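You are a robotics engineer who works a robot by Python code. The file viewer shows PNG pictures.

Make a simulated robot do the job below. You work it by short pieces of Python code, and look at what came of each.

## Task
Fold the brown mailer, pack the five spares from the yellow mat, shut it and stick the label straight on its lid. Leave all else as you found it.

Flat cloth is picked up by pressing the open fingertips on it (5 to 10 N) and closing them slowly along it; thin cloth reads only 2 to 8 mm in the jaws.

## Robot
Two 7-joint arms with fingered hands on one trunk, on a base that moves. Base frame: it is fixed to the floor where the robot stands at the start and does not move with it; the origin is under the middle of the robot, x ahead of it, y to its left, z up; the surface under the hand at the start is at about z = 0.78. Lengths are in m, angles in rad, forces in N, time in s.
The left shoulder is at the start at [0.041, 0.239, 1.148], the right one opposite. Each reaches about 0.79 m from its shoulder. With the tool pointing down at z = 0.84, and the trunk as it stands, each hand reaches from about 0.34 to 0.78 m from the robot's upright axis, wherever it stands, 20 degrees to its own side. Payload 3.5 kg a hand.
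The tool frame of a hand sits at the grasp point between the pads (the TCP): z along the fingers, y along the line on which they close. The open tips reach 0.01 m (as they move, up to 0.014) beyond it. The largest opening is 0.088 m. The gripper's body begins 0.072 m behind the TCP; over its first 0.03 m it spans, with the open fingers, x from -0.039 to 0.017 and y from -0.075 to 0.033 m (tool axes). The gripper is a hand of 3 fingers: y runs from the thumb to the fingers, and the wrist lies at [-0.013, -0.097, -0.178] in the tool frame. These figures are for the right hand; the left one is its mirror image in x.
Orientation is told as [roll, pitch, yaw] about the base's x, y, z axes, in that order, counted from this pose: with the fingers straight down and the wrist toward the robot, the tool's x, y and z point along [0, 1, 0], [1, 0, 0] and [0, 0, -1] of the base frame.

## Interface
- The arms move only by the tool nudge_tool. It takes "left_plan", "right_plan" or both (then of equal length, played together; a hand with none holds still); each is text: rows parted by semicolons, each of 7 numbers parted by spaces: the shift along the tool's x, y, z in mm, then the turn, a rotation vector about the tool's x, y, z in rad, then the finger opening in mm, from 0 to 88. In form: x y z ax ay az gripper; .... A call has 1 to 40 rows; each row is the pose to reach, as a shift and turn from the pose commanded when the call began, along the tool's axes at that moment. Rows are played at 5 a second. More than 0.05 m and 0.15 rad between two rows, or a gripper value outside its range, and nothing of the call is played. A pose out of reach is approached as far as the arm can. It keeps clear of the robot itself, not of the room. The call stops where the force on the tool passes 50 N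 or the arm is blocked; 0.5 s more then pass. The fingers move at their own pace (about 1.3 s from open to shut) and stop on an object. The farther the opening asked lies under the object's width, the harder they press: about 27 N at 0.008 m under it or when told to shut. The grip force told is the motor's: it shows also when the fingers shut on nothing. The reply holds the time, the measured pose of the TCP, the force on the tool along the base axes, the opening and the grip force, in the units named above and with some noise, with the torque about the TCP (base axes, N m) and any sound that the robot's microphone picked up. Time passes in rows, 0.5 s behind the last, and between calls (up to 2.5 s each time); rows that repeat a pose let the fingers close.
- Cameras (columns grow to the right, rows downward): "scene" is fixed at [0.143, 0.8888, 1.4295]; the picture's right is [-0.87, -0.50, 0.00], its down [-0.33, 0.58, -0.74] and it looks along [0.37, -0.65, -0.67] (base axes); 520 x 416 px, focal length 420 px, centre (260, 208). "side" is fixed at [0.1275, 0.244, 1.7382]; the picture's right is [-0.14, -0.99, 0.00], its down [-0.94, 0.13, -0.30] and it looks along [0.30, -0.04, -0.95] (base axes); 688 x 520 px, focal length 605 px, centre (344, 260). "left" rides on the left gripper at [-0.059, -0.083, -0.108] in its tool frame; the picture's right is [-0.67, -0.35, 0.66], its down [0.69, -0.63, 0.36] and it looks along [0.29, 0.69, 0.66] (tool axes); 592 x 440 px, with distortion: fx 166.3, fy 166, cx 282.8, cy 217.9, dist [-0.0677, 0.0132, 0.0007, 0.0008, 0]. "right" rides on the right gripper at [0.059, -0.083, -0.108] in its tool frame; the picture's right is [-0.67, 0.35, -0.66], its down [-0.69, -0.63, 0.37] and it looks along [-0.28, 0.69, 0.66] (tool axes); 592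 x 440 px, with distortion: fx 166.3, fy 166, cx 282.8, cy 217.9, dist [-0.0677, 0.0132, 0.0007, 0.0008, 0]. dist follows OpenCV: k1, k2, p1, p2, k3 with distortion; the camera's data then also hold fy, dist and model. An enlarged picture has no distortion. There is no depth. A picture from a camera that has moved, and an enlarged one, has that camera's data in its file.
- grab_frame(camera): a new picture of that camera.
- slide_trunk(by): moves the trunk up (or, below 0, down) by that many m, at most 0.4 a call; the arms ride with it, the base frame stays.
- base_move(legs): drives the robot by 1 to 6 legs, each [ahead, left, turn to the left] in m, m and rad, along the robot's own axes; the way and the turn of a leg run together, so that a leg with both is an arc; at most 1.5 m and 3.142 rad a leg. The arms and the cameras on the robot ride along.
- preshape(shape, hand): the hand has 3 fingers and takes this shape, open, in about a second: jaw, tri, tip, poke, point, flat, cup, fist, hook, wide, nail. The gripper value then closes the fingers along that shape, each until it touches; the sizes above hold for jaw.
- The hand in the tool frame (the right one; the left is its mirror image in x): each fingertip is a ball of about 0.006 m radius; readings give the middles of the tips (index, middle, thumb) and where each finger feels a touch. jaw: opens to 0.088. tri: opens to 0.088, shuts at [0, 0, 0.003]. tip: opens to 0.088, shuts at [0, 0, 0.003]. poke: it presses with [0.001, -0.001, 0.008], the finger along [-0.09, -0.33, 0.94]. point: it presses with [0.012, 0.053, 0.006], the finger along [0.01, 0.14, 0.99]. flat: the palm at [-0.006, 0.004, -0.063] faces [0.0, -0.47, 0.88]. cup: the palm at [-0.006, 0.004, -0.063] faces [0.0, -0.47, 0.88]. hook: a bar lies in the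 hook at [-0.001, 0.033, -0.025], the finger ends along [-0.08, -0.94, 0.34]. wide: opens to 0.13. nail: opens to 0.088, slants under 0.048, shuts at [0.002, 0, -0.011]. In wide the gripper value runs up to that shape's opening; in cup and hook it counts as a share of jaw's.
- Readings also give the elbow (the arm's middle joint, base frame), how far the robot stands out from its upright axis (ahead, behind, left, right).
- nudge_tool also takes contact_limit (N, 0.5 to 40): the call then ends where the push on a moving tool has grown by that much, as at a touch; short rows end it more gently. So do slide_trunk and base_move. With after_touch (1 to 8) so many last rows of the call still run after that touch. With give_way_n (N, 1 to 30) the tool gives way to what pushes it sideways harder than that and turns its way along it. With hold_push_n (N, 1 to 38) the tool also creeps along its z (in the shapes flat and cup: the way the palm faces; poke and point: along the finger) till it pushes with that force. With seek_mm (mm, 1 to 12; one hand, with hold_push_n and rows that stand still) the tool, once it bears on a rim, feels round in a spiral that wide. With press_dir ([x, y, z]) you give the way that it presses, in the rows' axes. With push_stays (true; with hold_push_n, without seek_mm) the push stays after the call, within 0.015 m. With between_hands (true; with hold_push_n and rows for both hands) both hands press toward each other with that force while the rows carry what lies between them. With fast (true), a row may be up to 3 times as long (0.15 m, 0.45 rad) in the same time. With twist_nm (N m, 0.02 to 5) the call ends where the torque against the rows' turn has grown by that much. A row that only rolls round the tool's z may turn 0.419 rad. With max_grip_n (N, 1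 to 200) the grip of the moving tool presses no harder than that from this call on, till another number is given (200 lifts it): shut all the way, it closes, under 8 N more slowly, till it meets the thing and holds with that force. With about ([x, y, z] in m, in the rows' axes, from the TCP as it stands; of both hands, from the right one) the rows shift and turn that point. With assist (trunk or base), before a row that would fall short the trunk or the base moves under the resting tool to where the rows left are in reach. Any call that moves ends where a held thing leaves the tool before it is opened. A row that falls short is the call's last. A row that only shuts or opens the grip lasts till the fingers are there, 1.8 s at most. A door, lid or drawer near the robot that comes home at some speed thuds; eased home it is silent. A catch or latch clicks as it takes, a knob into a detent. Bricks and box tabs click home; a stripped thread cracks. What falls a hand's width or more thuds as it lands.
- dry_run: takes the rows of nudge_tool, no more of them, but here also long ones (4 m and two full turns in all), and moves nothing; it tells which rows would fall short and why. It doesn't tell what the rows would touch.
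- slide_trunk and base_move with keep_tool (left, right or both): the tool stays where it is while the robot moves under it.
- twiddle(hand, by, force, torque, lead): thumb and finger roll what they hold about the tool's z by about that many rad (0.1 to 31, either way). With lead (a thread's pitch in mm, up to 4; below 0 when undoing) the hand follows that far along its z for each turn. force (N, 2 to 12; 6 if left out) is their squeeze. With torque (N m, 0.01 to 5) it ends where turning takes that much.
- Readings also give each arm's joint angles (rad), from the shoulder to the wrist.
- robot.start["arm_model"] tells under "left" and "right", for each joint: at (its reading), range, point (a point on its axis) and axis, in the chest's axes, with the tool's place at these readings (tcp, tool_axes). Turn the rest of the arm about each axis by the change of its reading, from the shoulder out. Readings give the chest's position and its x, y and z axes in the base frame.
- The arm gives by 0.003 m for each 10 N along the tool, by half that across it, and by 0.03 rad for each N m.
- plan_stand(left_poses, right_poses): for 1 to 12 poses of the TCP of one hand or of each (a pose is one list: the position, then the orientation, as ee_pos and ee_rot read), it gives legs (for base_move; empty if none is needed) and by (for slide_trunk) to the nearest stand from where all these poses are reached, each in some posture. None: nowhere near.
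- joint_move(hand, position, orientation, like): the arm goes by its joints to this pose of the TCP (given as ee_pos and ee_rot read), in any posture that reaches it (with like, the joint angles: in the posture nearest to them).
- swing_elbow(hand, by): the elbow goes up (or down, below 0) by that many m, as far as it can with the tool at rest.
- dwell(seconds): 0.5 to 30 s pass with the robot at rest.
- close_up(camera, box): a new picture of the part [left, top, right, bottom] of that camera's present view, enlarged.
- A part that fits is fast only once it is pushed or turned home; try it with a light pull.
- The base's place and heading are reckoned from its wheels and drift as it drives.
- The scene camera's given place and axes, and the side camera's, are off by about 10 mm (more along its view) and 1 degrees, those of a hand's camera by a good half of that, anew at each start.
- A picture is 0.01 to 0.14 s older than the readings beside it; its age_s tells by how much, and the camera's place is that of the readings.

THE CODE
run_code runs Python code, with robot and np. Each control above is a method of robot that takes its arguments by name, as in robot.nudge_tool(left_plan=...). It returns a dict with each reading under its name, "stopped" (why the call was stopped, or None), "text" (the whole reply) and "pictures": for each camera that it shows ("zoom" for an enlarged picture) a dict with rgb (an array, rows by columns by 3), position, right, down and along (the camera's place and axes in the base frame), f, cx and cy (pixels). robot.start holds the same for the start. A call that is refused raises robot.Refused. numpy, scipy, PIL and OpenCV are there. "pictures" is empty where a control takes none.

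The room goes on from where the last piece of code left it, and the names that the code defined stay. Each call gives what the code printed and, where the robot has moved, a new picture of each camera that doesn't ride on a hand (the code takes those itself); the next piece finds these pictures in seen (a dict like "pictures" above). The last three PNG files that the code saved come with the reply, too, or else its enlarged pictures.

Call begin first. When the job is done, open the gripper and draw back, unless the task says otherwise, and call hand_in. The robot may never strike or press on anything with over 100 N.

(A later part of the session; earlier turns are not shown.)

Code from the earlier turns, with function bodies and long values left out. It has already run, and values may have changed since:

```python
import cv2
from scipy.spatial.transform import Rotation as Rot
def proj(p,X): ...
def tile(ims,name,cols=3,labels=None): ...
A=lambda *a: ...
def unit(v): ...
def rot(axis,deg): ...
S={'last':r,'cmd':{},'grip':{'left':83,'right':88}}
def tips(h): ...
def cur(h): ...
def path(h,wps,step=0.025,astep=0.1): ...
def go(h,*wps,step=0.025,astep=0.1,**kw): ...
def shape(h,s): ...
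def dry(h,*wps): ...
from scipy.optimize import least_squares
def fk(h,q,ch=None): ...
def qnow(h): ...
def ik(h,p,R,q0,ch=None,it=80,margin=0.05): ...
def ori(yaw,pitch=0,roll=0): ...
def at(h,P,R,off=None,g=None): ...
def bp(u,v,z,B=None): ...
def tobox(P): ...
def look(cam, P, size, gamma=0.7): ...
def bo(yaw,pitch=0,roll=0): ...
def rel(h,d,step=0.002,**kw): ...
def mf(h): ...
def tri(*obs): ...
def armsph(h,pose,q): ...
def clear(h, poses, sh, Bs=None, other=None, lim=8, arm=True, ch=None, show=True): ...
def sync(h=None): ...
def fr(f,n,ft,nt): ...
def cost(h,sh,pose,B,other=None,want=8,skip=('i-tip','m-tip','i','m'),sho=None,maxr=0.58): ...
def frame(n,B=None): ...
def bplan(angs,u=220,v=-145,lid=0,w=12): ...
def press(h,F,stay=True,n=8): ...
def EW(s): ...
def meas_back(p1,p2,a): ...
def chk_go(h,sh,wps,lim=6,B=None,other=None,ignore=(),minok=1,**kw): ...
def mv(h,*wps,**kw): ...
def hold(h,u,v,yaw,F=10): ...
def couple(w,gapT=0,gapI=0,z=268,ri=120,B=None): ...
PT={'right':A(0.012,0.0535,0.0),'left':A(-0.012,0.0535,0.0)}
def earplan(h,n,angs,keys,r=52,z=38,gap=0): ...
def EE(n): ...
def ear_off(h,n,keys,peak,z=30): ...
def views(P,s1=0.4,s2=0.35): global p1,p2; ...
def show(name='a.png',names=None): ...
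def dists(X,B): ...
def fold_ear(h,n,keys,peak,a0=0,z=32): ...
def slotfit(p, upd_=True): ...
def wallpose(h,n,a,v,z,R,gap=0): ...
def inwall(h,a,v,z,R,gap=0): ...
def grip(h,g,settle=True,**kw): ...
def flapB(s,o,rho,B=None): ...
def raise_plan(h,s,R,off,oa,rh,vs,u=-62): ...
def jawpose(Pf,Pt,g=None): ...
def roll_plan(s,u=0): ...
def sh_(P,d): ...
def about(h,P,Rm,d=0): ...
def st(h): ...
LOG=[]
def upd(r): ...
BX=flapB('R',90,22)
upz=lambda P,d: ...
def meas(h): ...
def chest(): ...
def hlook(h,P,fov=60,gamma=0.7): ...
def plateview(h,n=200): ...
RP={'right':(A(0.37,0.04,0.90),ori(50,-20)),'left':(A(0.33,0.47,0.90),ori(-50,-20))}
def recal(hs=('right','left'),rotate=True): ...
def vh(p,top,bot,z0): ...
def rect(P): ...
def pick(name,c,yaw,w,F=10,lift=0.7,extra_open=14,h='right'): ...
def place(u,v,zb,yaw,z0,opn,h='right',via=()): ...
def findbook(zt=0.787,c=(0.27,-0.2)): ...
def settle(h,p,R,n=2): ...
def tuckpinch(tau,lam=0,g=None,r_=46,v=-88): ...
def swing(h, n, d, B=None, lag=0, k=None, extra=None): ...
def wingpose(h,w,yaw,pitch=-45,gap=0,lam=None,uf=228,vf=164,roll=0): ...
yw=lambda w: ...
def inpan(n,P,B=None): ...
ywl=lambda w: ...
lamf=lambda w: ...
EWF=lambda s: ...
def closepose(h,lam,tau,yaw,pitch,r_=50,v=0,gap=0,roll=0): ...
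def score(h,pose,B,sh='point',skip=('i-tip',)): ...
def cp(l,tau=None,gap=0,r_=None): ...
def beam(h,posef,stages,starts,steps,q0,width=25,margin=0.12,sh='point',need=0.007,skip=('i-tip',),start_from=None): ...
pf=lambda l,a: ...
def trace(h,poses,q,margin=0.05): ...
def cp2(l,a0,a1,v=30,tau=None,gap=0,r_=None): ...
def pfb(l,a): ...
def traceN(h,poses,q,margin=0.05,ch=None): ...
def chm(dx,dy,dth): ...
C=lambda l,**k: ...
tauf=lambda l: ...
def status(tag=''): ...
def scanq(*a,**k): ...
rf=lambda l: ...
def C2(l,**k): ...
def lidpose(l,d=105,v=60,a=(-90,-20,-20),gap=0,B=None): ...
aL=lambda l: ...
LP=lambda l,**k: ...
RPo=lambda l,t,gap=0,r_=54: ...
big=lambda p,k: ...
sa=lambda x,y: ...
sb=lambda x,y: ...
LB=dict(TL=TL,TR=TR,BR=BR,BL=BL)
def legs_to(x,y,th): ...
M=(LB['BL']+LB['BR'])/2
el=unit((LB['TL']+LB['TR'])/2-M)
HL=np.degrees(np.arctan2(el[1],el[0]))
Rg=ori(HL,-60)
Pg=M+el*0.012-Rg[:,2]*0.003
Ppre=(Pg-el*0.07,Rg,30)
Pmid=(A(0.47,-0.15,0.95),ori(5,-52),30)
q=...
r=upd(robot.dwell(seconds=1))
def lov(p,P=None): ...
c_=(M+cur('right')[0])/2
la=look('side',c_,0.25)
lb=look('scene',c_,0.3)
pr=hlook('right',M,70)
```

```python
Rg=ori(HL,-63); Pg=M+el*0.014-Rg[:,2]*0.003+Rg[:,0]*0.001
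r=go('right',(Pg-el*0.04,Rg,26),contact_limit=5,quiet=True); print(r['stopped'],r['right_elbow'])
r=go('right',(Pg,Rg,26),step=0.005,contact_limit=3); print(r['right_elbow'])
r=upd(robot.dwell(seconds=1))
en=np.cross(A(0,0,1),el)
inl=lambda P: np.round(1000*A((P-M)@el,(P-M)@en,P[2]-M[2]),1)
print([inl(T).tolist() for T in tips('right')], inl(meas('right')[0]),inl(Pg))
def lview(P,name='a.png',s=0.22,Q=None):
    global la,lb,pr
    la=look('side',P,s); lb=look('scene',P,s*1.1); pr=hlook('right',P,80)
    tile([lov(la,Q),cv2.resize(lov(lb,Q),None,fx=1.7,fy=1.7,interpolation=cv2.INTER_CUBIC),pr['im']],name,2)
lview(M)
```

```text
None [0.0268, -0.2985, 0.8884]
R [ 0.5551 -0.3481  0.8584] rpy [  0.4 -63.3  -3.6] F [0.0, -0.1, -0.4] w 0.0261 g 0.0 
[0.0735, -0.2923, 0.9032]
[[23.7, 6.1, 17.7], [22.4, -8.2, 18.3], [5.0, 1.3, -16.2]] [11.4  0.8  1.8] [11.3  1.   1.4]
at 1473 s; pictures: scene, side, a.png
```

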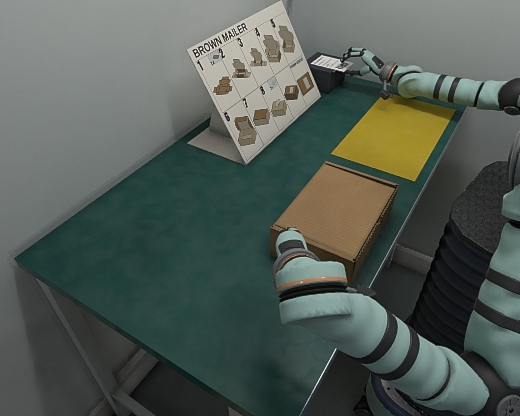

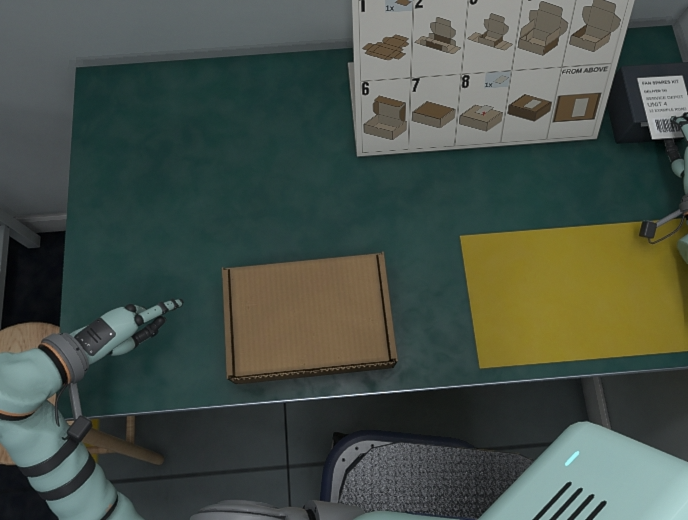

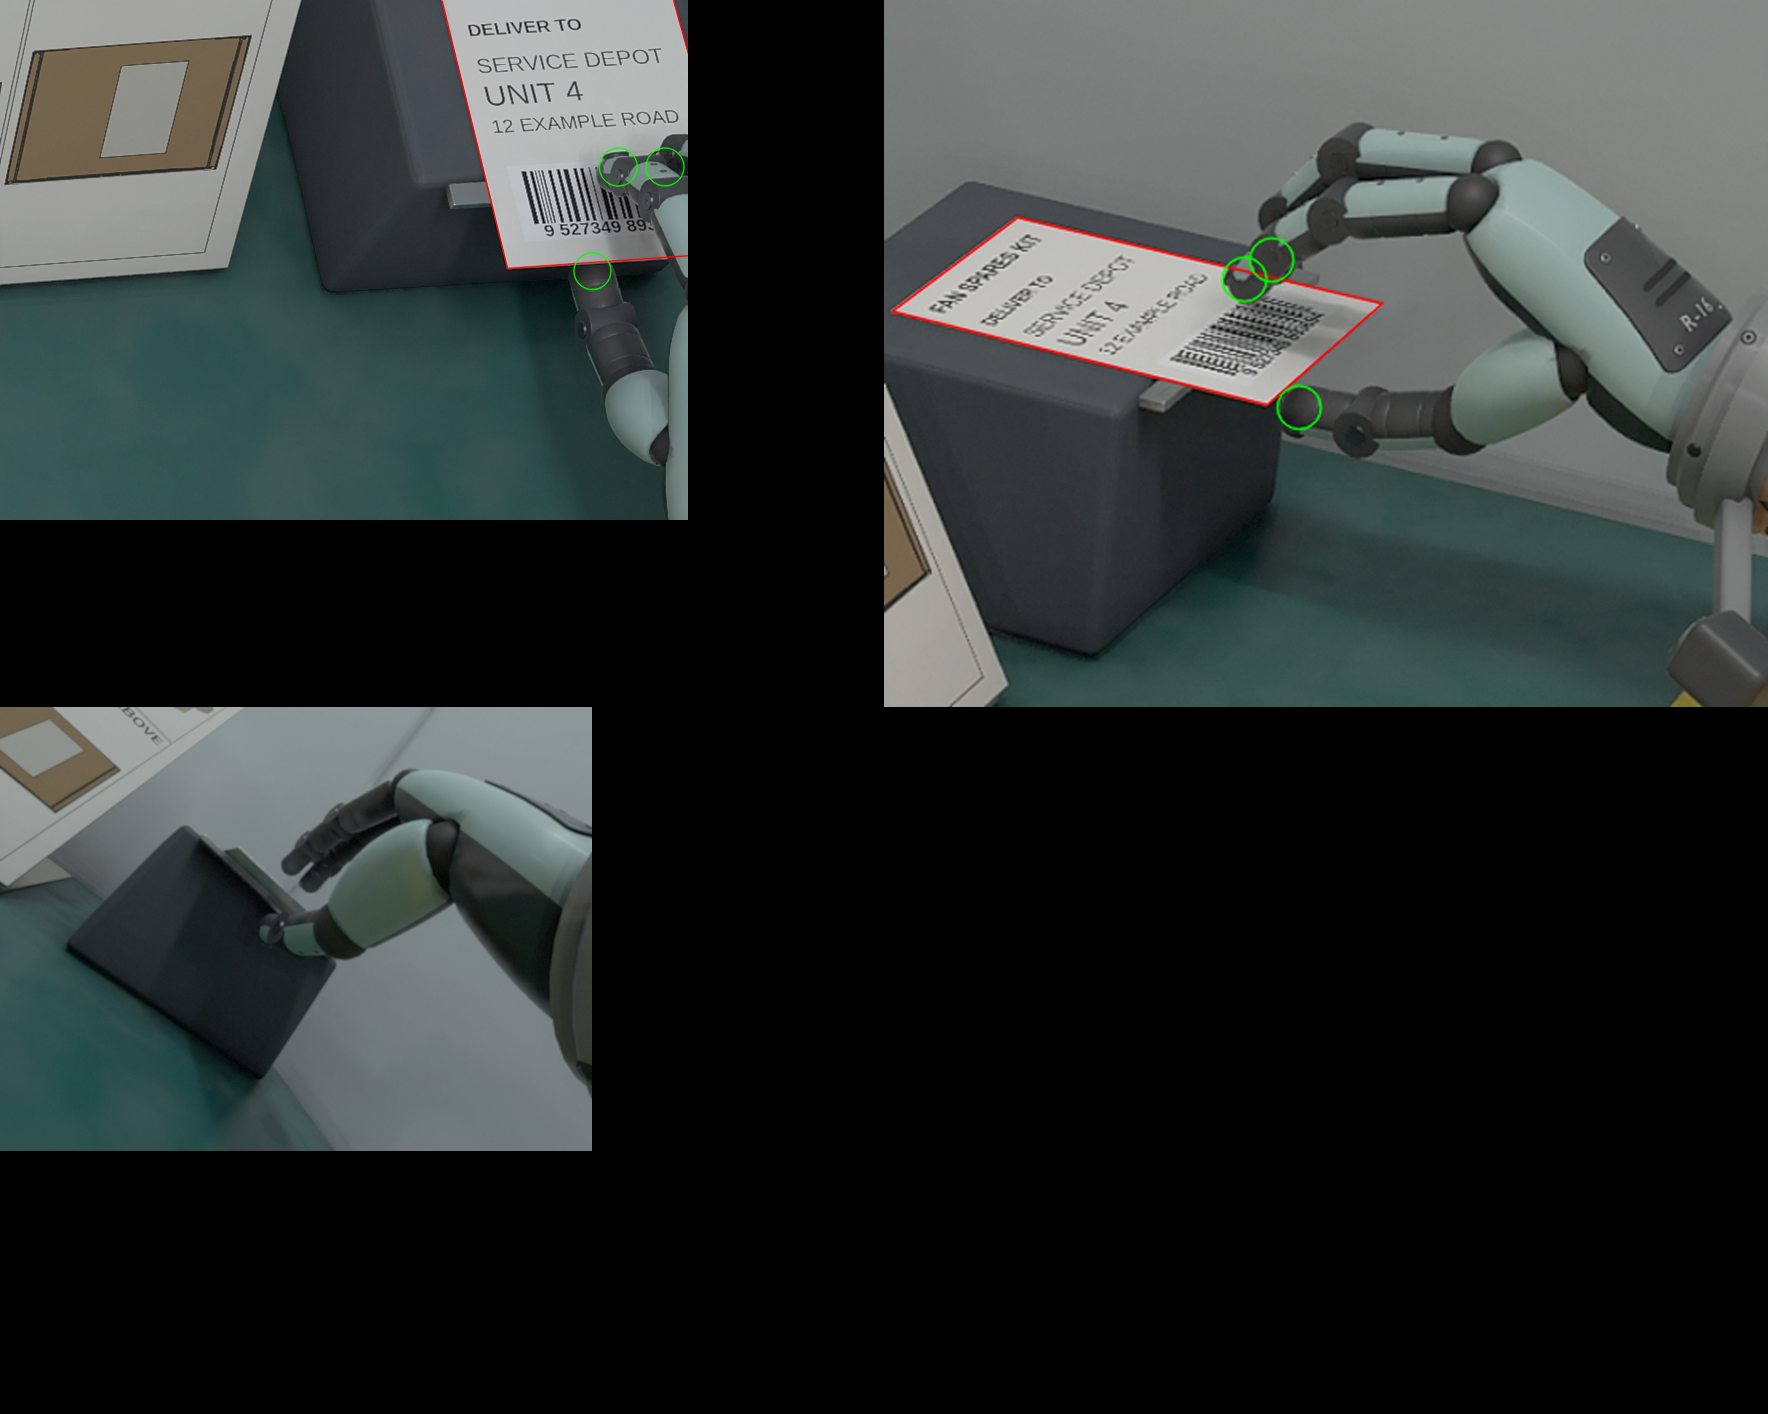

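```python
r=grip('right',10,max_grip_n=10); print([inl(T).tolist() for T in tips('right')])
r=grip('right',0,max_grip_n=10); print([inl(T).tolist() for T in tips('right')]); print(mf('right'),LOG[-1])
lview(M+el*0.03)
```

```text
R [ 0.5551 -0.3485  0.8585] rpy [  0.5 -63.1  -3.8] F [-0.1, 0.4, 0.4] w 0.0098 g 0.0 {'mean force': [-0.08, 0.15, -0.23]}
[[20.1, 5.8, 9.5], [19.4, -7.9, 9.7], [8.2, 0.8, -10.1]]
R [ 0.5551 -0.3484  0.8587] rpy [  0.3 -63.2  -3.8] F [-0.3, 0.2, 0.4] w 0.0003 g 10.2 {'mean force': [0.23, -0.08, -0.08], 'touch': [[0.0053, 0.0015, 0.0067], [-0.0091, 0.0004, 0.0056], [0.0002, -0.0046, -0.0072]]}
[[17.0, 6.3, 3.1], [16.5, -8.6, 4.7], [10.8, 1.6, -4.2]]
[-0.08  0.19  0.5 ] (784.1, ['heard: click, click, click, click'])
at 1478 s; pictures: scene, side, a.png
```

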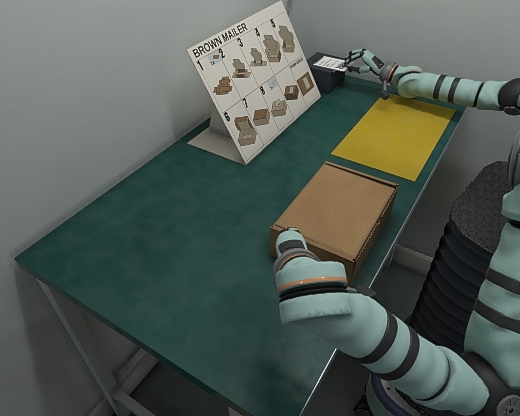

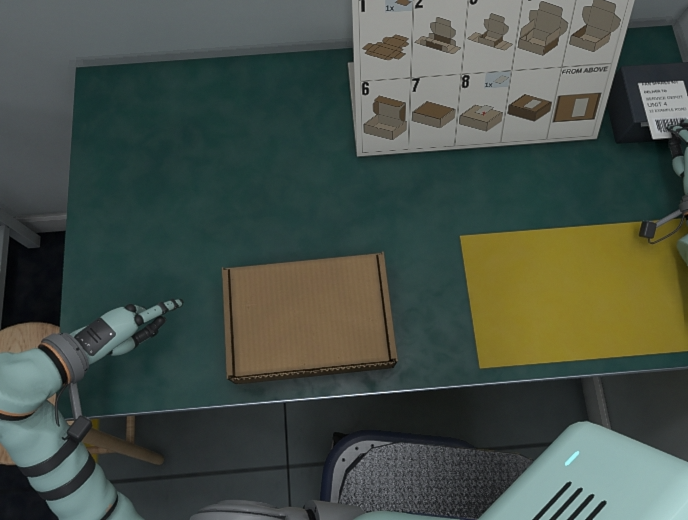

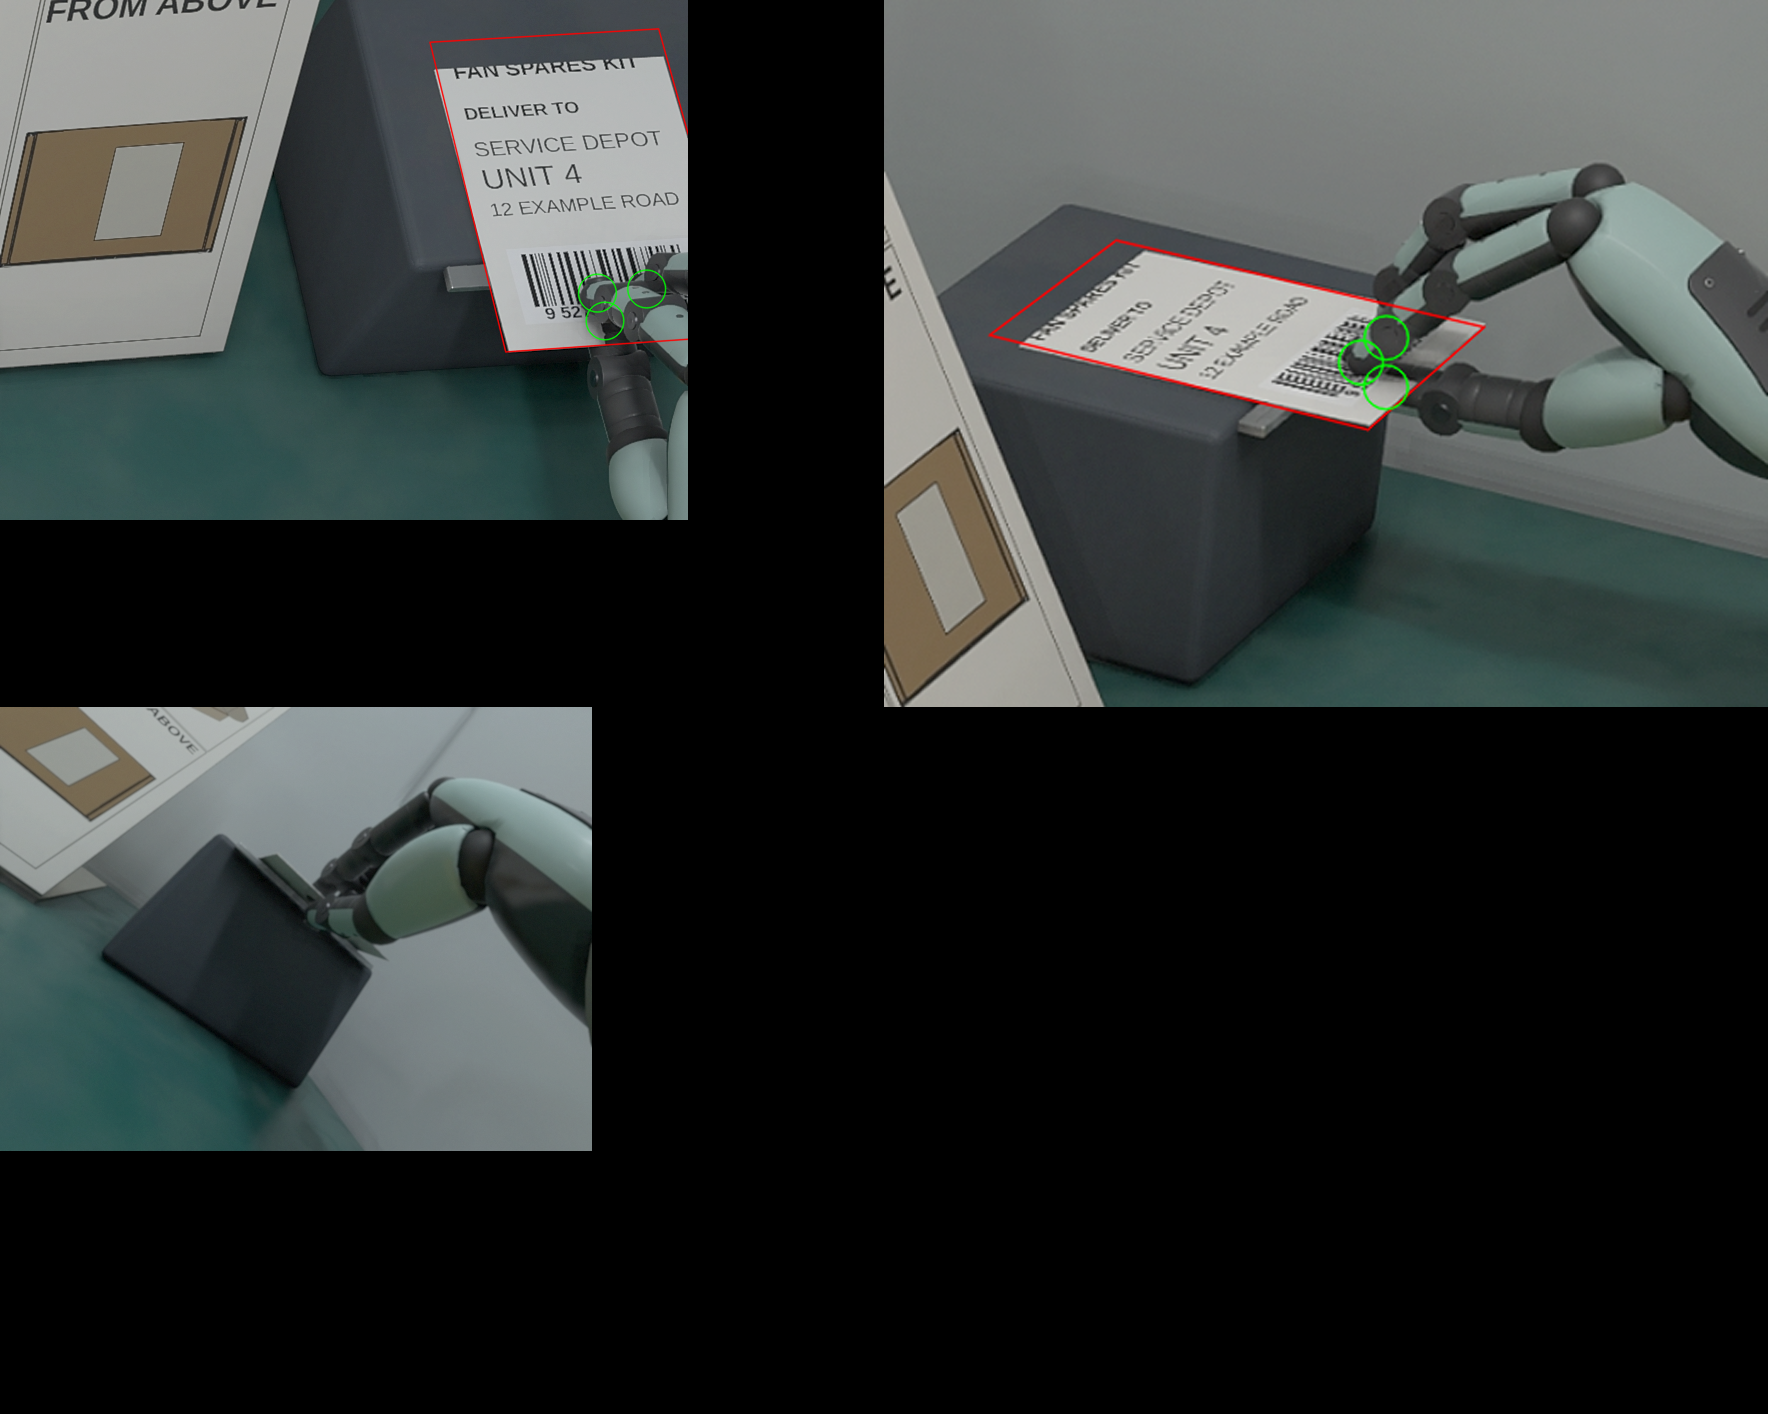

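```python
r=rel('right',A(0,0,0.012)-el*0.003,step=0.002,contact_limit=6); print(mf('right'),[inl(T).tolist() for T in tips('right')])
lview(M+el*0.03)
```

```text
R [ 0.5527 -0.3493  0.8701] rpy [  0.3 -63.3  -3.8] F [-0.6, -0.1, 0.3] w 0.0003 g 10.0 {'touch': [[0.0053, 0.0004, 0.0046], [-0.011, 0.0014, 0.004], [-0.0003, -0.0015, 0.0011]]}
[0.45 0.3  0.44] [[14.0, 5.1, 15.8], [13.7, -9.4, 17.0], [7.8, 0.3, 8.5]]
at 1481 s; pictures: scene, side, a.png
```

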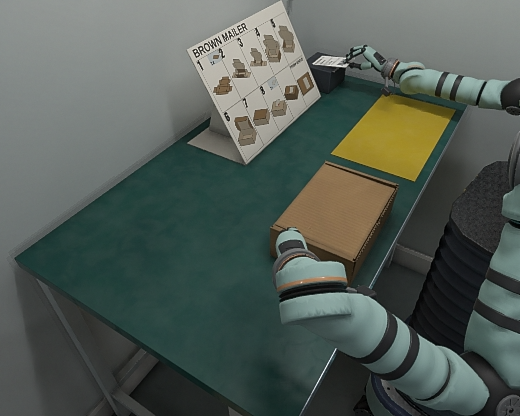

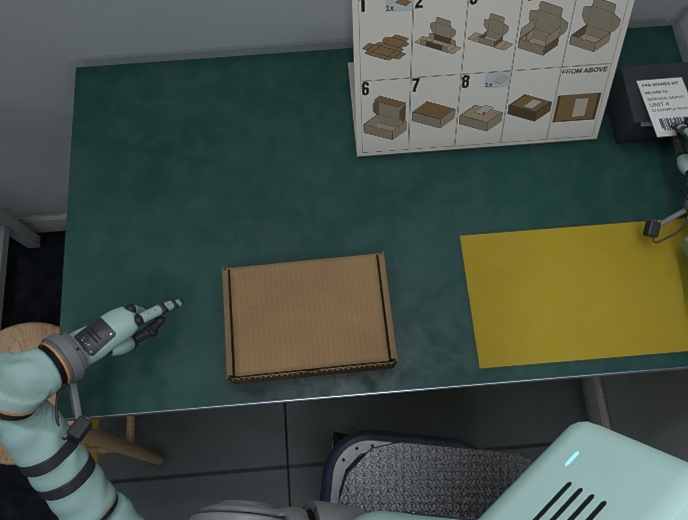

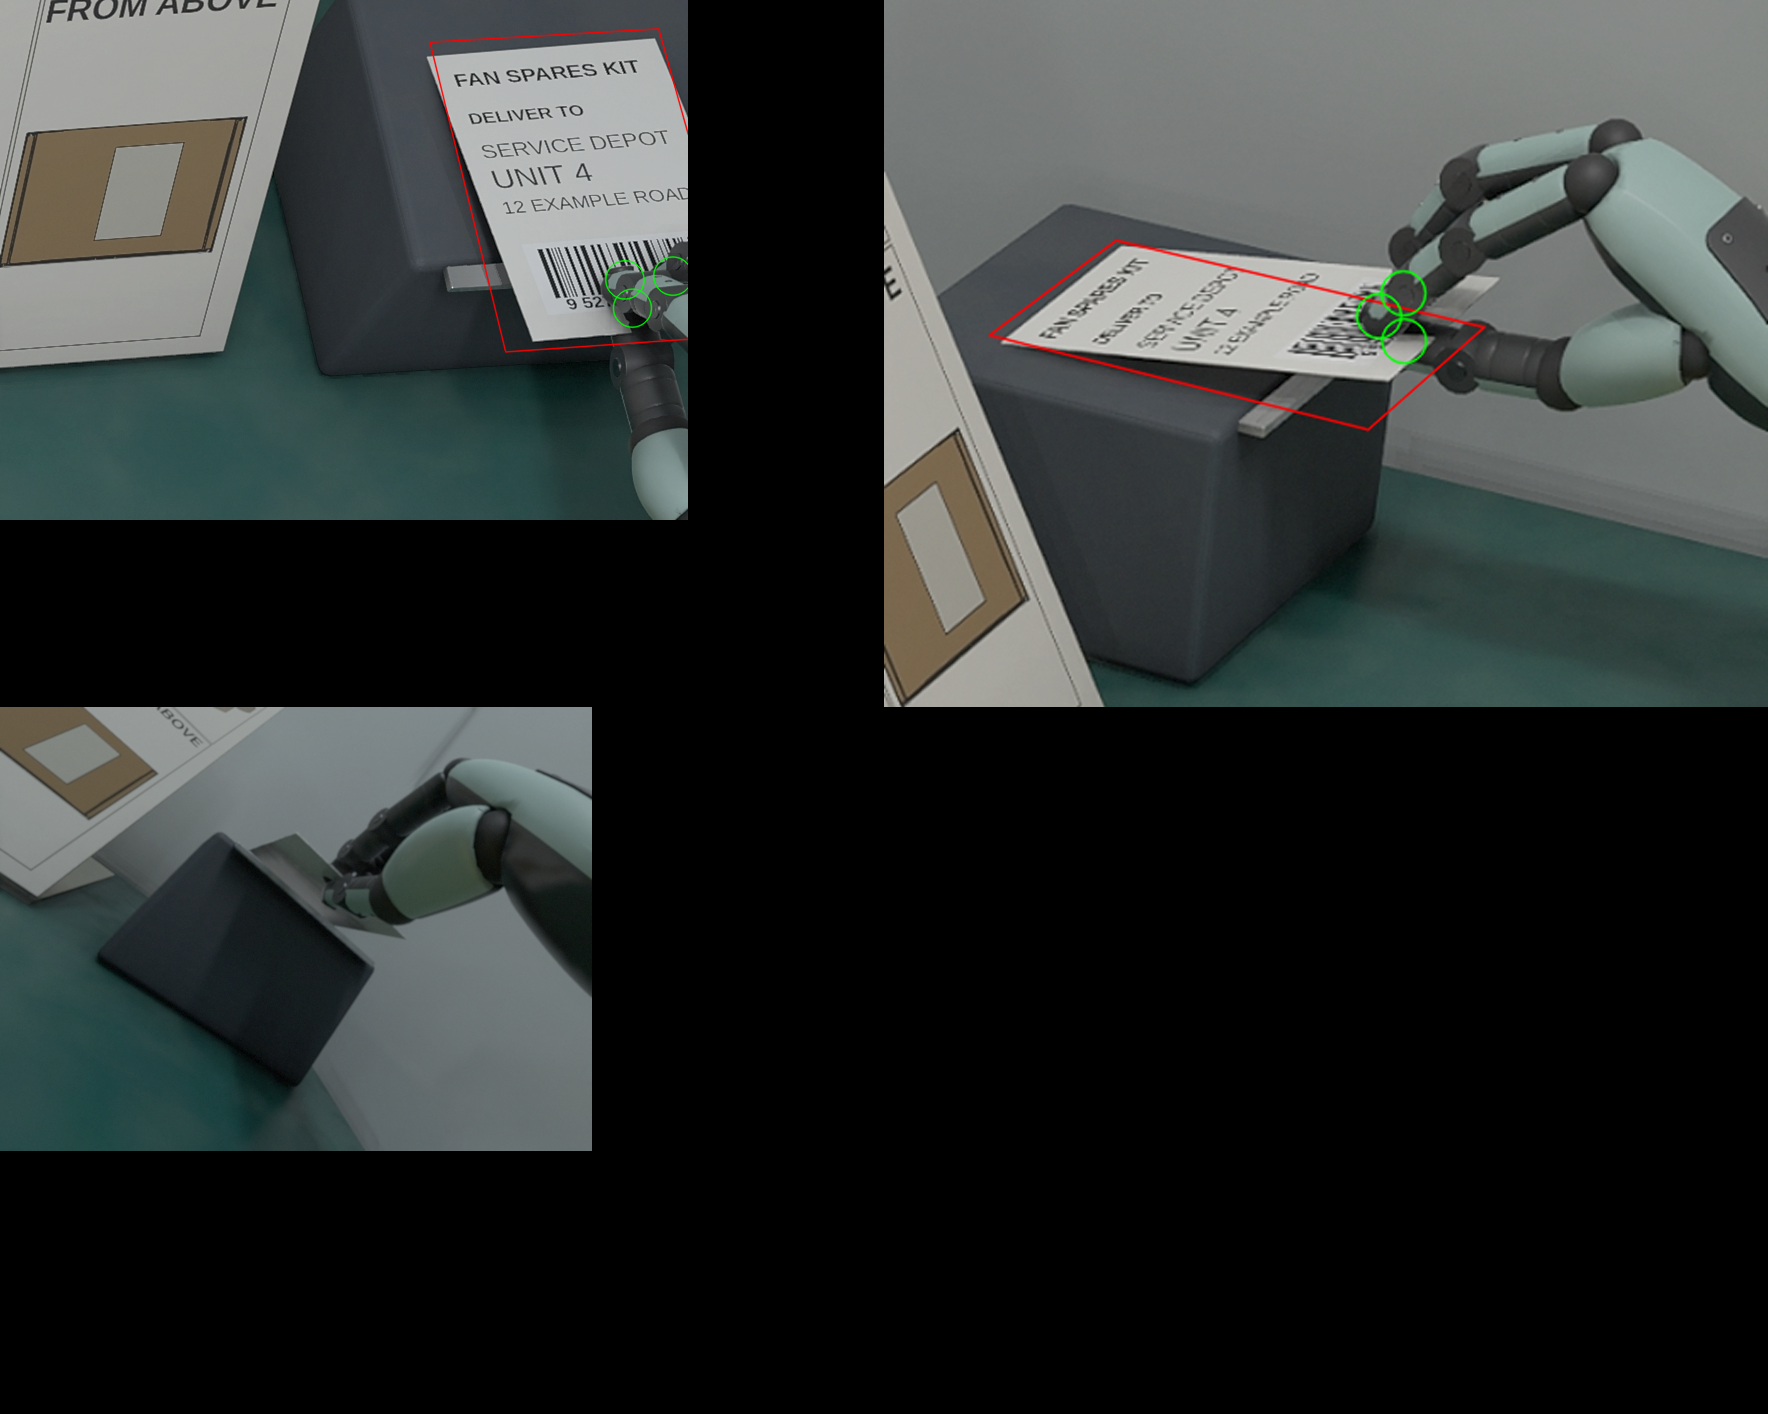

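```python
p_,R_,g_=cur('right')
r=go('right',(p_+A(0,0,0.025)-el*0.003,ori(HL,-67),0),(p_+A(0,0,0.075)-el*0.006,ori(HL,-78),0),step=0.004,contact_limit=6); print(r['right_elbow'])
if not r['stopped']:
    r=go('right',(A(0.50,-0.31,0.965),ori(HL,-78),0),(A(0.42,-0.17,0.96),ori(HL,-72),0),step=0.012); print(r['right_elbow'])
c_=cur('right')[0]+cur('right')[1][:,2]*0.04
lview(c_)
```

```text
R [ 0.5462 -0.3468  0.9452] rpy [  0.8 -78.   -4.1] F [0.3, -0.3, 0.0] w 0.0003 g 10.4 {'touch': [[0.0037, 0.0003, 0.0022], [-0.0098, 0.001, 0.0021], [0.0001, 0.0, 0.0027]]}
[0.0705, -0.2872, 0.8947]
R [ 0.4199 -0.1722  0.9581] rpy [ -1.  -72.   -2.6] F [-0.2, -0.2, -0.4] w 0.0003 g 9.7 {'touch': [[0.0051, -0.0011, 0.0039], [-0.0085, 0.0017, 0.0028], [0.0002, -0.0009, 0.0033]]}
[-0.0476, -0.1541, 0.8167]
at 1490 s; pictures: scene, side, a.png
```

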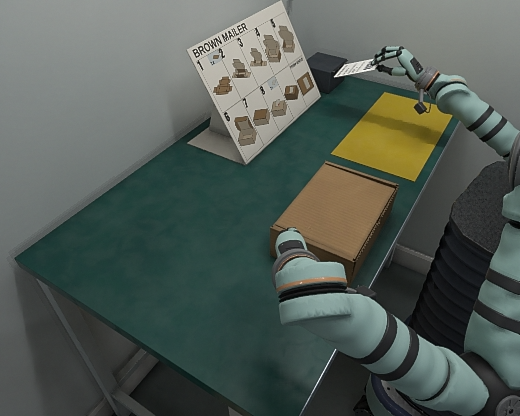

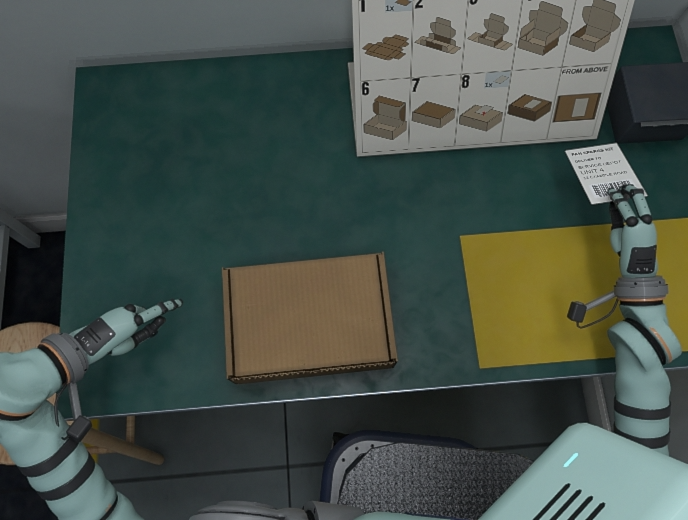

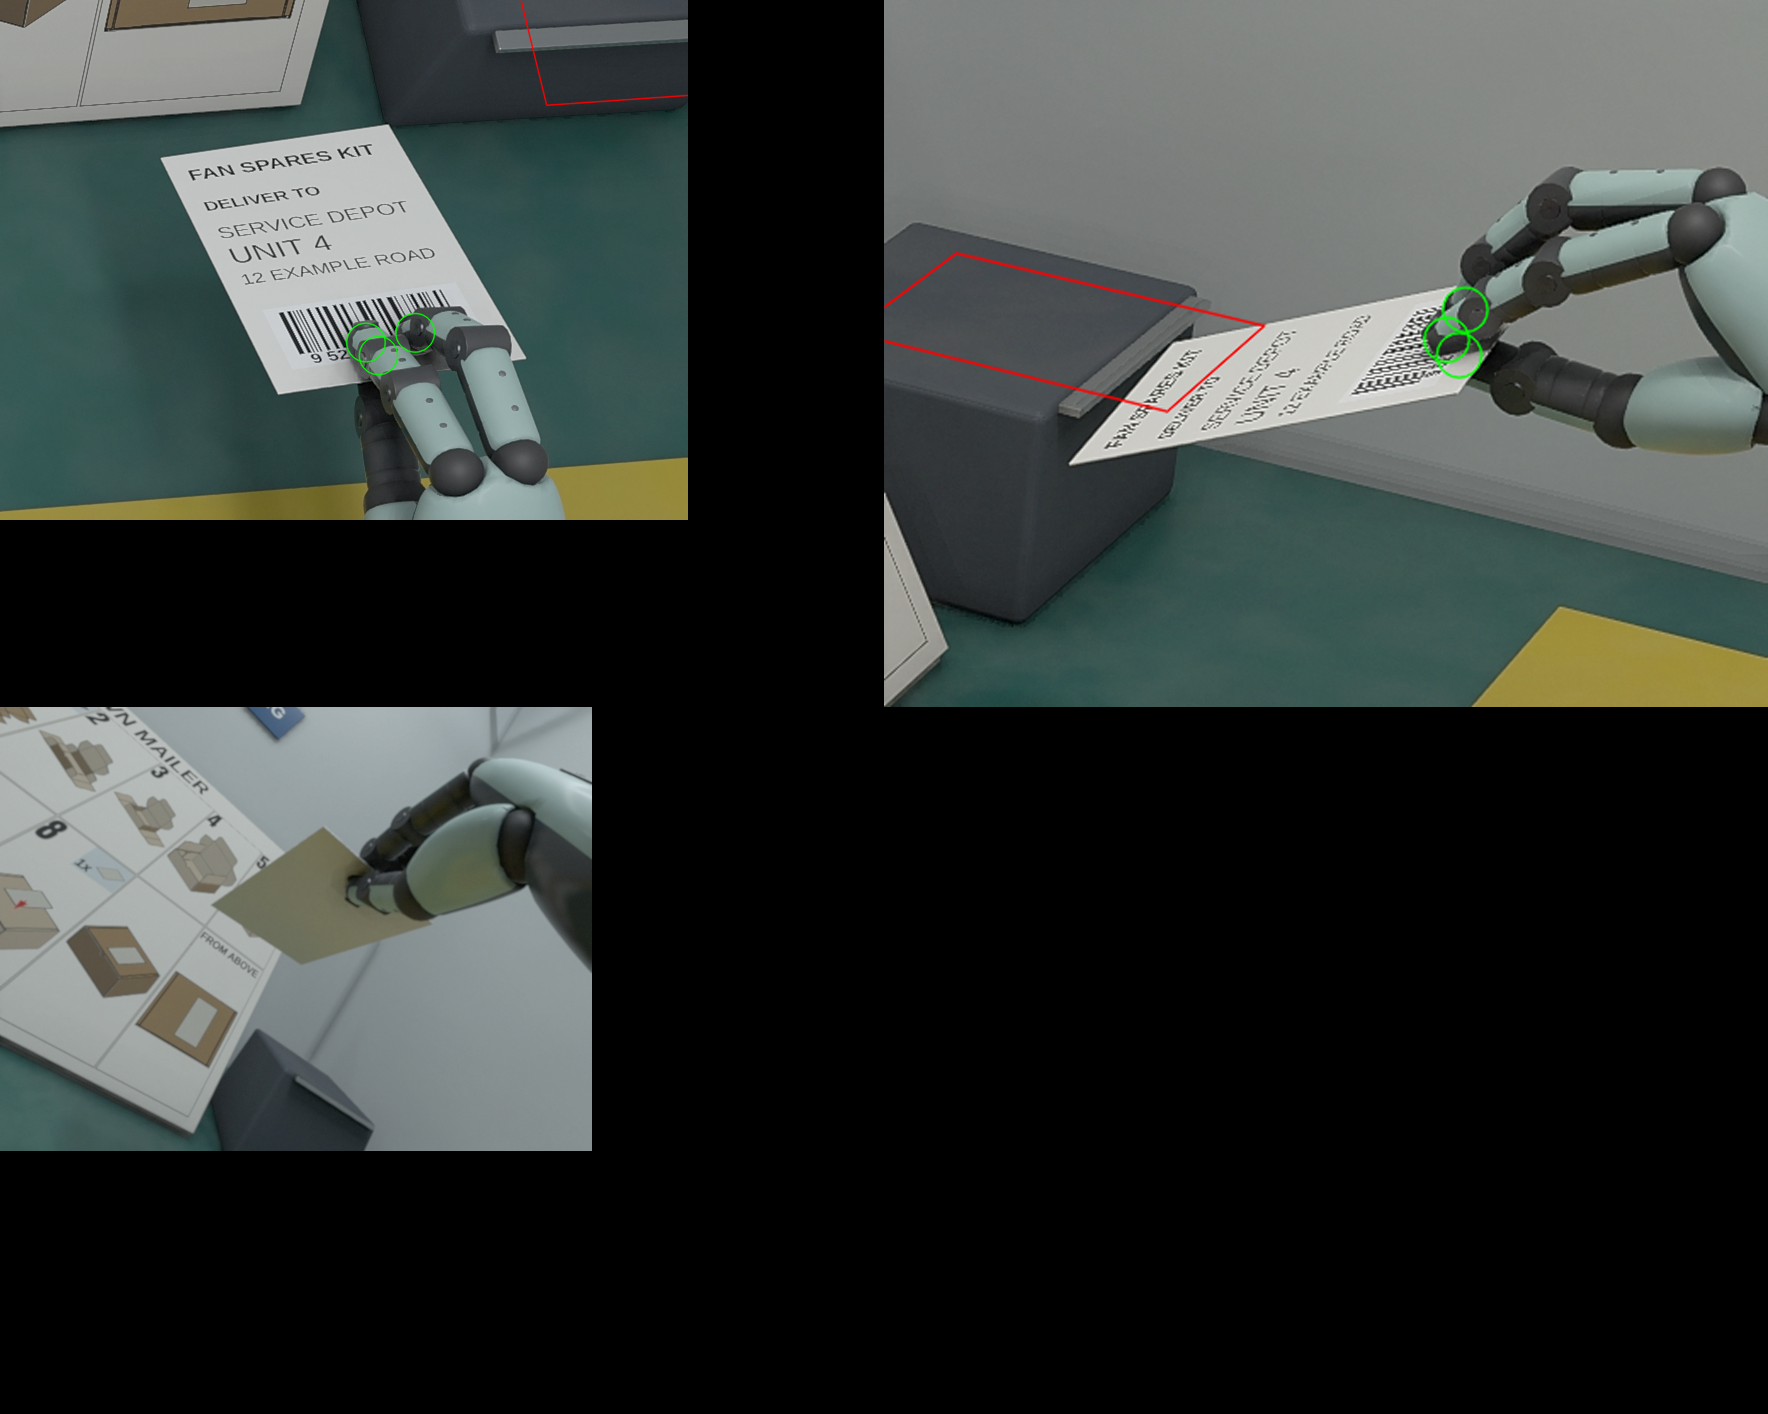

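```python
LW,LH=0.076,0.114
LC=np.array([[LH/2,LW/2,0],[LH/2,-LW/2,0],[-LH/2,-LW/2,0],[-LH/2,LW/2,0]])
def lcorn(T): return T[0]+LC@T[1].T
def labfit(pics,T,rngs=(14,6,3,2),flat=None):
    c,R=T
    for rng in rngs:
        E=[]; Pn=lcorn((c,R))
        for p in pics:
            f=p['rgb'].astype(np.float32); g=cv2.GaussianBlur(f[...,2],(0,0),0.7); H,W_=g.shape; cen=proj(p,c)[0]
            for i in range(4):
                j=(i+1)%4; a,b=proj(p,[Pn[i],Pn[j]]); nn0=unit([a[1]-b[1],b[0]-a[0]])
                for t in np.linspace(0.04,0.96,16):
                    m=proj(p,Pn[i]*(1-t)+Pn[j]*t)[0]; nn=nn0*np.sign(nn0@(m-cen))
                    if not(rng+3<m[0]<W_-rng-3 and rng+3<m[1]<H-rng-3): continue
                    ts=np.arange(-rng-1.5,rng+1.5,0.25); X=(m-0.5+ts[:,None]*nn).astype(np.float32); pr_=cv2.remap(g,X[None,:,0],X[None,:,1],cv2.INTER_LINEAR)[0]
                    d=pr_[:-10]-pr_[10:]; k=d.argmax()
                    if d[k]>30 and pr_[k]>0.85*np.percentile(g[int(cen[1])-25:int(cen[1])+25,int(cen[0])-25:int(cen[0])+25],80): E.append((p,i,j,t,m+ts[k+5]*nn,nn))
        def f(x):
            Q=lcorn((c+x[:3]*0.001,Rot.from_rotvec(np.radians(x[3:])).as_matrix()@R))
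            return np.r_[[(proj(p,Q[i]*(1-t)+Q[j]*t)[0]-uv)@nn for p,i,j,t,uv,nn in E],x*0.02]
        sol=least_squares(f,np.zeros(6),loss='cauchy',f_scale=max(0.5,rng/4)); x=sol.x
        c,R=c+x[:3]*0.001,Rot.from_rotvec(np.radians(x[3:])).as_matrix()@R
    print('label fit',len(E),'inl',int((np.abs(sol.fun[:len(E)])<0.8).sum()),'centre',np.round(tobox(c),1),'yaw/pitch/roll in box',np.round(Rot.from_matrix(rot((0,0,1),-BX['th'])@R).as_euler('ZYX',degrees=True),2))
    return c,R
sa2=lambda x,y:(la,x,y); sb2=lambda x,y:(lb,(x-884)/1.7,y/1.7)
c1=tri(sa2(161,158),sb2(1069,464)); c2=tri(sa2(388,125),sb2(1176,340)); c4=tri(sa2(278,394),sb2(1459,392))
ex=unit(c1-c4); ey=unit(c1-c2); ez=unit(np.cross(ex,ey)); ey=np.cross(ez,ex)
TLb=labfit([la,lb],((c2+c4)/2,np.array([ex,ey,ez]).T))
def inhand(T):
    p_,R_=meas('right')[:2]; return R_.T@(T[0]-p_),R_.T@T[1]
HLb=inhand(TLb); print(np.round(HLb[0]*1000,1),np.round(HLb[1],3))
tile([lov(la,lcorn(TLb)),lov(lb,lcorn(TLb))],'a.png',2)
```

```text
label fit 100 inl 100 centre [ 141.7 -442.3  159.8] yaw/pitch/roll in box [-0.56 22.78 -4.91]
[ 0.1 -3.1 45.7] [[ 0.025  0.996  0.09 ]
 [-0.083 -0.088  0.993]
 [ 0.996 -0.032  0.08 ]]
at 1490 s; pictures: a.png
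```

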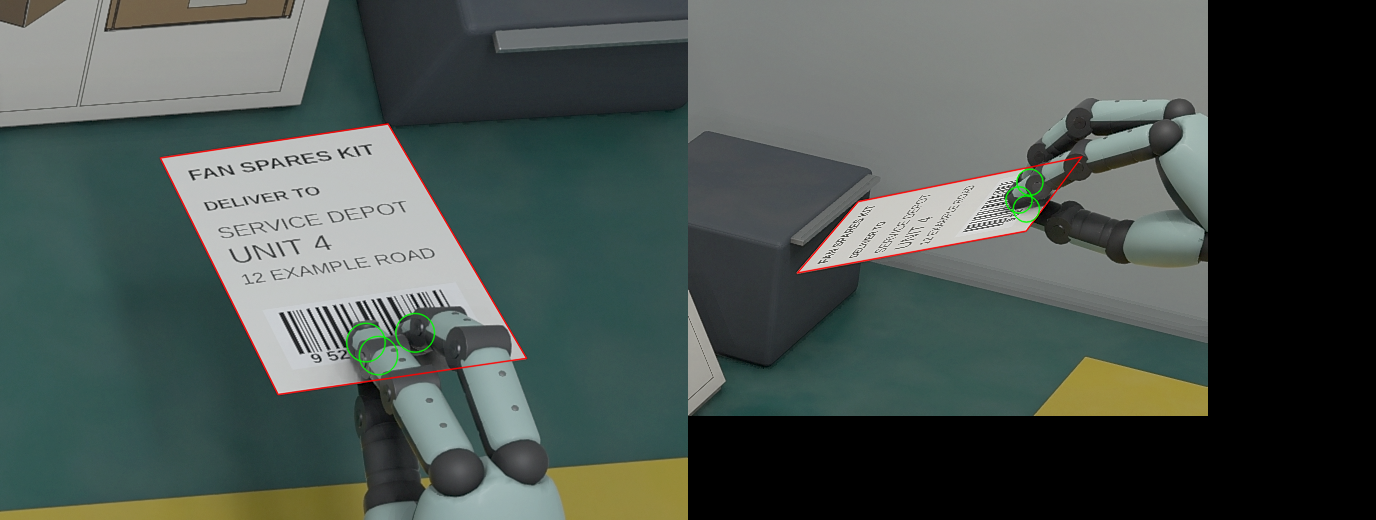

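```python
def handfor(T,H=None):
    H=H or HLb; R=T[1]@H[1].T; return (T[0]-R@H[0],R,0)
def labT(tilt,h=0,u=0,v=-19.6,yaw=0):
    # far edge at its place on the lid (h mm over it), near end raised by tilt
    R=rot((0,0,1),BX['th']+yaw)@rot((0,1,0),tilt); F=bp(u+57,v,79.5+h)
    return F-R[:,0]*LH/2,R
c0,Rc=chest(); x0,y0,t0_=S['last']['robot x, y, heading']; b0=A(x0,y0,0)
for tgt in ((-0.25,0.36,-0.35),(-0.27,0.40,-0.35),(-0.24,0.40,-0.25)):
    ch=chm(tgt[0]-x0,tgt[1]-y0,tgt[2]-t0_); print(tgt)
    for P in (handfor(labT(28,30)),(bp(-46,-20,92),bo(0,-62),0),(bp(-85,-20,95),bo(0,-62),0)):
        q,e=ik('right',P[0],P[1],qnow('right'),ch); print('  R',round(e,4),np.round(q,2),np.round(fk('right',q,ch)[2][3],2))
    for u_,v_ in ((48,-20),(45,-45),(-45,-45),(0,-20)):
        P=at('left',bp(u_,v_,85),bo(-75,0),PT['left'],0); q,e=ik('left',P[0],P[1],qnow('left'),ch); print('  L',round(e,4),np.round(q,2),np.round(fk('left',q,ch)[2][3],2))
for pitch in (-50,-56,-62,-68):
    print(pitch,end=' '); clear('right',[(bp(-46,-20,z),bo(0,pitch),0) for z in (96,)],'jaw',arm=False,lim=14)
```

```text
(-0.25, 0.36, -0.35)
  R 0.0001 [ 0.34 -0.35 -0.45  1.63 -1.37 -0.34  1.27] [-0.18  0.21  0.85]
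  R 0.0001 [ 0.25 -0.35 -0.39  1.58 -1.47 -0.15  1.22] [-0.2   0.21  0.84]
  R 0.0001 [ 0.09 -0.35 -0.46  1.73 -1.18 -0.11  0.86] [-0.24  0.22  0.84]
  L 0.0 [ 0.94  0.44 -0.13  1.32 -2.77  1.8   1.97] [0.15 0.55 0.94]
  L 0.0 [ 0.97  0.41 -0.17  1.3  -2.77  1.76  2.02] [0.15 0.54 0.95]
  L 0.0001 [ 0.78  0.48 -0.28  1.74 -2.79  1.81  2.28] [0.12 0.58 0.91]
  L 0.0 [ 0.82  0.47 -0.18  1.58 -2.77  1.83  2.11] [0.13 0.58 0.92]
(-0.27, 0.4, -0.35)
  R 0.0001 [ 0.4  -0.35 -0.3   1.61 -1.19 -0.22  1.05] [-0.18  0.24  0.85]
  R 0.0002 [ 0.32 -0.35 -0.24  1.55 -0.51 -0.05  0.22] [-0.2   0.24  0.84]
  R 0.0 [ 0.17 -0.34 -0.32  1.71 -0.11 -0.09 -0.18] [-0.24  0.25  0.84]
  L 0.0001 [ 1.06  0.37 -0.15  1.11 -2.77  1.7   1.97] [0.14 0.56 0.97]
  L 0.0 [ 1.1   0.33 -0.19  1.07 -2.76  1.66  2.01] [0.14 0.54 0.97]
  L 0.0 [ 0.9   0.41 -0.34  1.56 -2.78  1.74  2.29] [0.12 0.59 0.93]
  L 0.0 [ 0.94  0.41 -0.23  1.4  -2.77  1.75  2.12] [0.12 0.58 0.94]
(-0.24, 0.4, -0.25)
  R 0.0001 [ 0.22 -0.35 -0.28  1.83 -0.89 -0.2   0.68] [-0.18  0.25  0.84]
  R 0.0 [ 0.15 -0.32 -0.24  1.76 -0.11 -0.08 -0.18] [-0.2   0.25  0.83]
  R 0.0001 [ 0.01 -0.3  -0.32  1.9  -0.1  -0.11 -0.18] [-0.24  0.25  0.83]
  L 0.0 [ 1.09  0.29 -0.27  1.14 -2.74  1.67  2.04] [0.15 0.57 0.97]
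  L 0.0001 [ 1.13  0.25 -0.3   1.09 -2.74  1.63  2.08] [0.15 0.55 0.97]
  L 0.0001 [ 0.96  0.37 -0.48  1.57 -2.74  1.68  2.38] [0.13 0.6  0.94]
  L 0.0001 [ 0.98  0.34 -0.34  1.42 -2.76  1.73  2.18] [0.13 0.6  0.94]
-50 right gaps t-tip/lid:6@0 t/lid:8@0 t/F:12@0 t/tuck:13@0 | unreach []
-56 right gaps t-tip/lid:6@0 t/lid:7@0 t/F:9@0 t/tuck:10@0 t-base/F:11@0 | unreach []
-62 right gaps t/lid:5@0 t/F:5@0 t-tip/lid:6@0 t-base/F:6@0 t/tuck:7@0 t-base/lid:14@0 t-base/tuck:14@0 | unreach []
-68 right gaps t/F:1@0 t-base/F:2@0 t/lid:3@0 t/tuck:4@0 t-tip/lid:6@0 t-base/lid:10@0 t-base/tuck:10@0 | unreach []
at 1490 s; pictures: none, as the robot has not moved
```

```python
mv('left',(A(0.40,0.46,0.98),ori(-50,-20),0))
r=go('right',(A(0.45,-0.17,0.97),ori(HL+5,-68),0),step=0.012,quiet=True)
lg=legs_to(-0.25,0.44,-0.28); print(lg)
r=upd(robot.base_move(legs=lg)); sync(); print(r['stopped'],r['robot x, y, heading'],np.round(cur('left')[0],3),np.round(cur('right')[0],3),r['right_elbow'],r['left_elbow'])
mv('left',(RP['left'][0]+A(0,0.02,0.0),RP['left'][1],0))
recal(hs=('left',)); recal(hs=('left',))
c_=cur('right')[0]+cur('right')[1][:,2]*0.04
def labnow(H=None):
    H=H or HLb; p_,R_=meas('right')[:2]; return p_+R_@H[0],R_@H[1]
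def remeasure(s=0.25):
    global la,lb,TLb,HLb
    T=labnow(); la=look('side',T[0],s); lb=look('scene',T[0],s); TLb=labfit([la,lb],T); HLb=inhand(TLb); print('in hand',np.round(HLb[0]*1000,1),np.round(Rot.from_matrix(A(0,1,0,0,0,1,1,0,0).reshape(3,3).T@HLb[1]).as_euler('ZYX',degrees=True),2))
    tile([lov(la,lcorn(TLb)),lov(lb,lcorn(TLb))],'a.png',2)
remeasure()
```

```text
[[-0.245919627291567, 0.2633992917848808, 0.0], [0.0, 0.0, -0.059000000000000025]]
None [-0.256, 0.443, -0.271] [0.229 0.746 0.98 ] [0.247 0.116 0.97 ] [-0.2164, 0.1135, 0.8261] [-0.0426, 0.8479, 0.9012]
left match 0.97 shift mm [ 2.5 -2.1  0. ]
turn deg 0.0
left match 0.97 shift mm [-0.2  0.2  0. ]
turn deg 0.0
label fit 103 inl 102 centre [ -40.6 -161.7  168. ] yaw/pitch/roll in box [ 3.22 27.12 -4.55]
in hand [ 1.7 -5.3 44. ] [ 2.31  5.16 -5.77]
at 1499 s; pictures: scene, side, a.png
```

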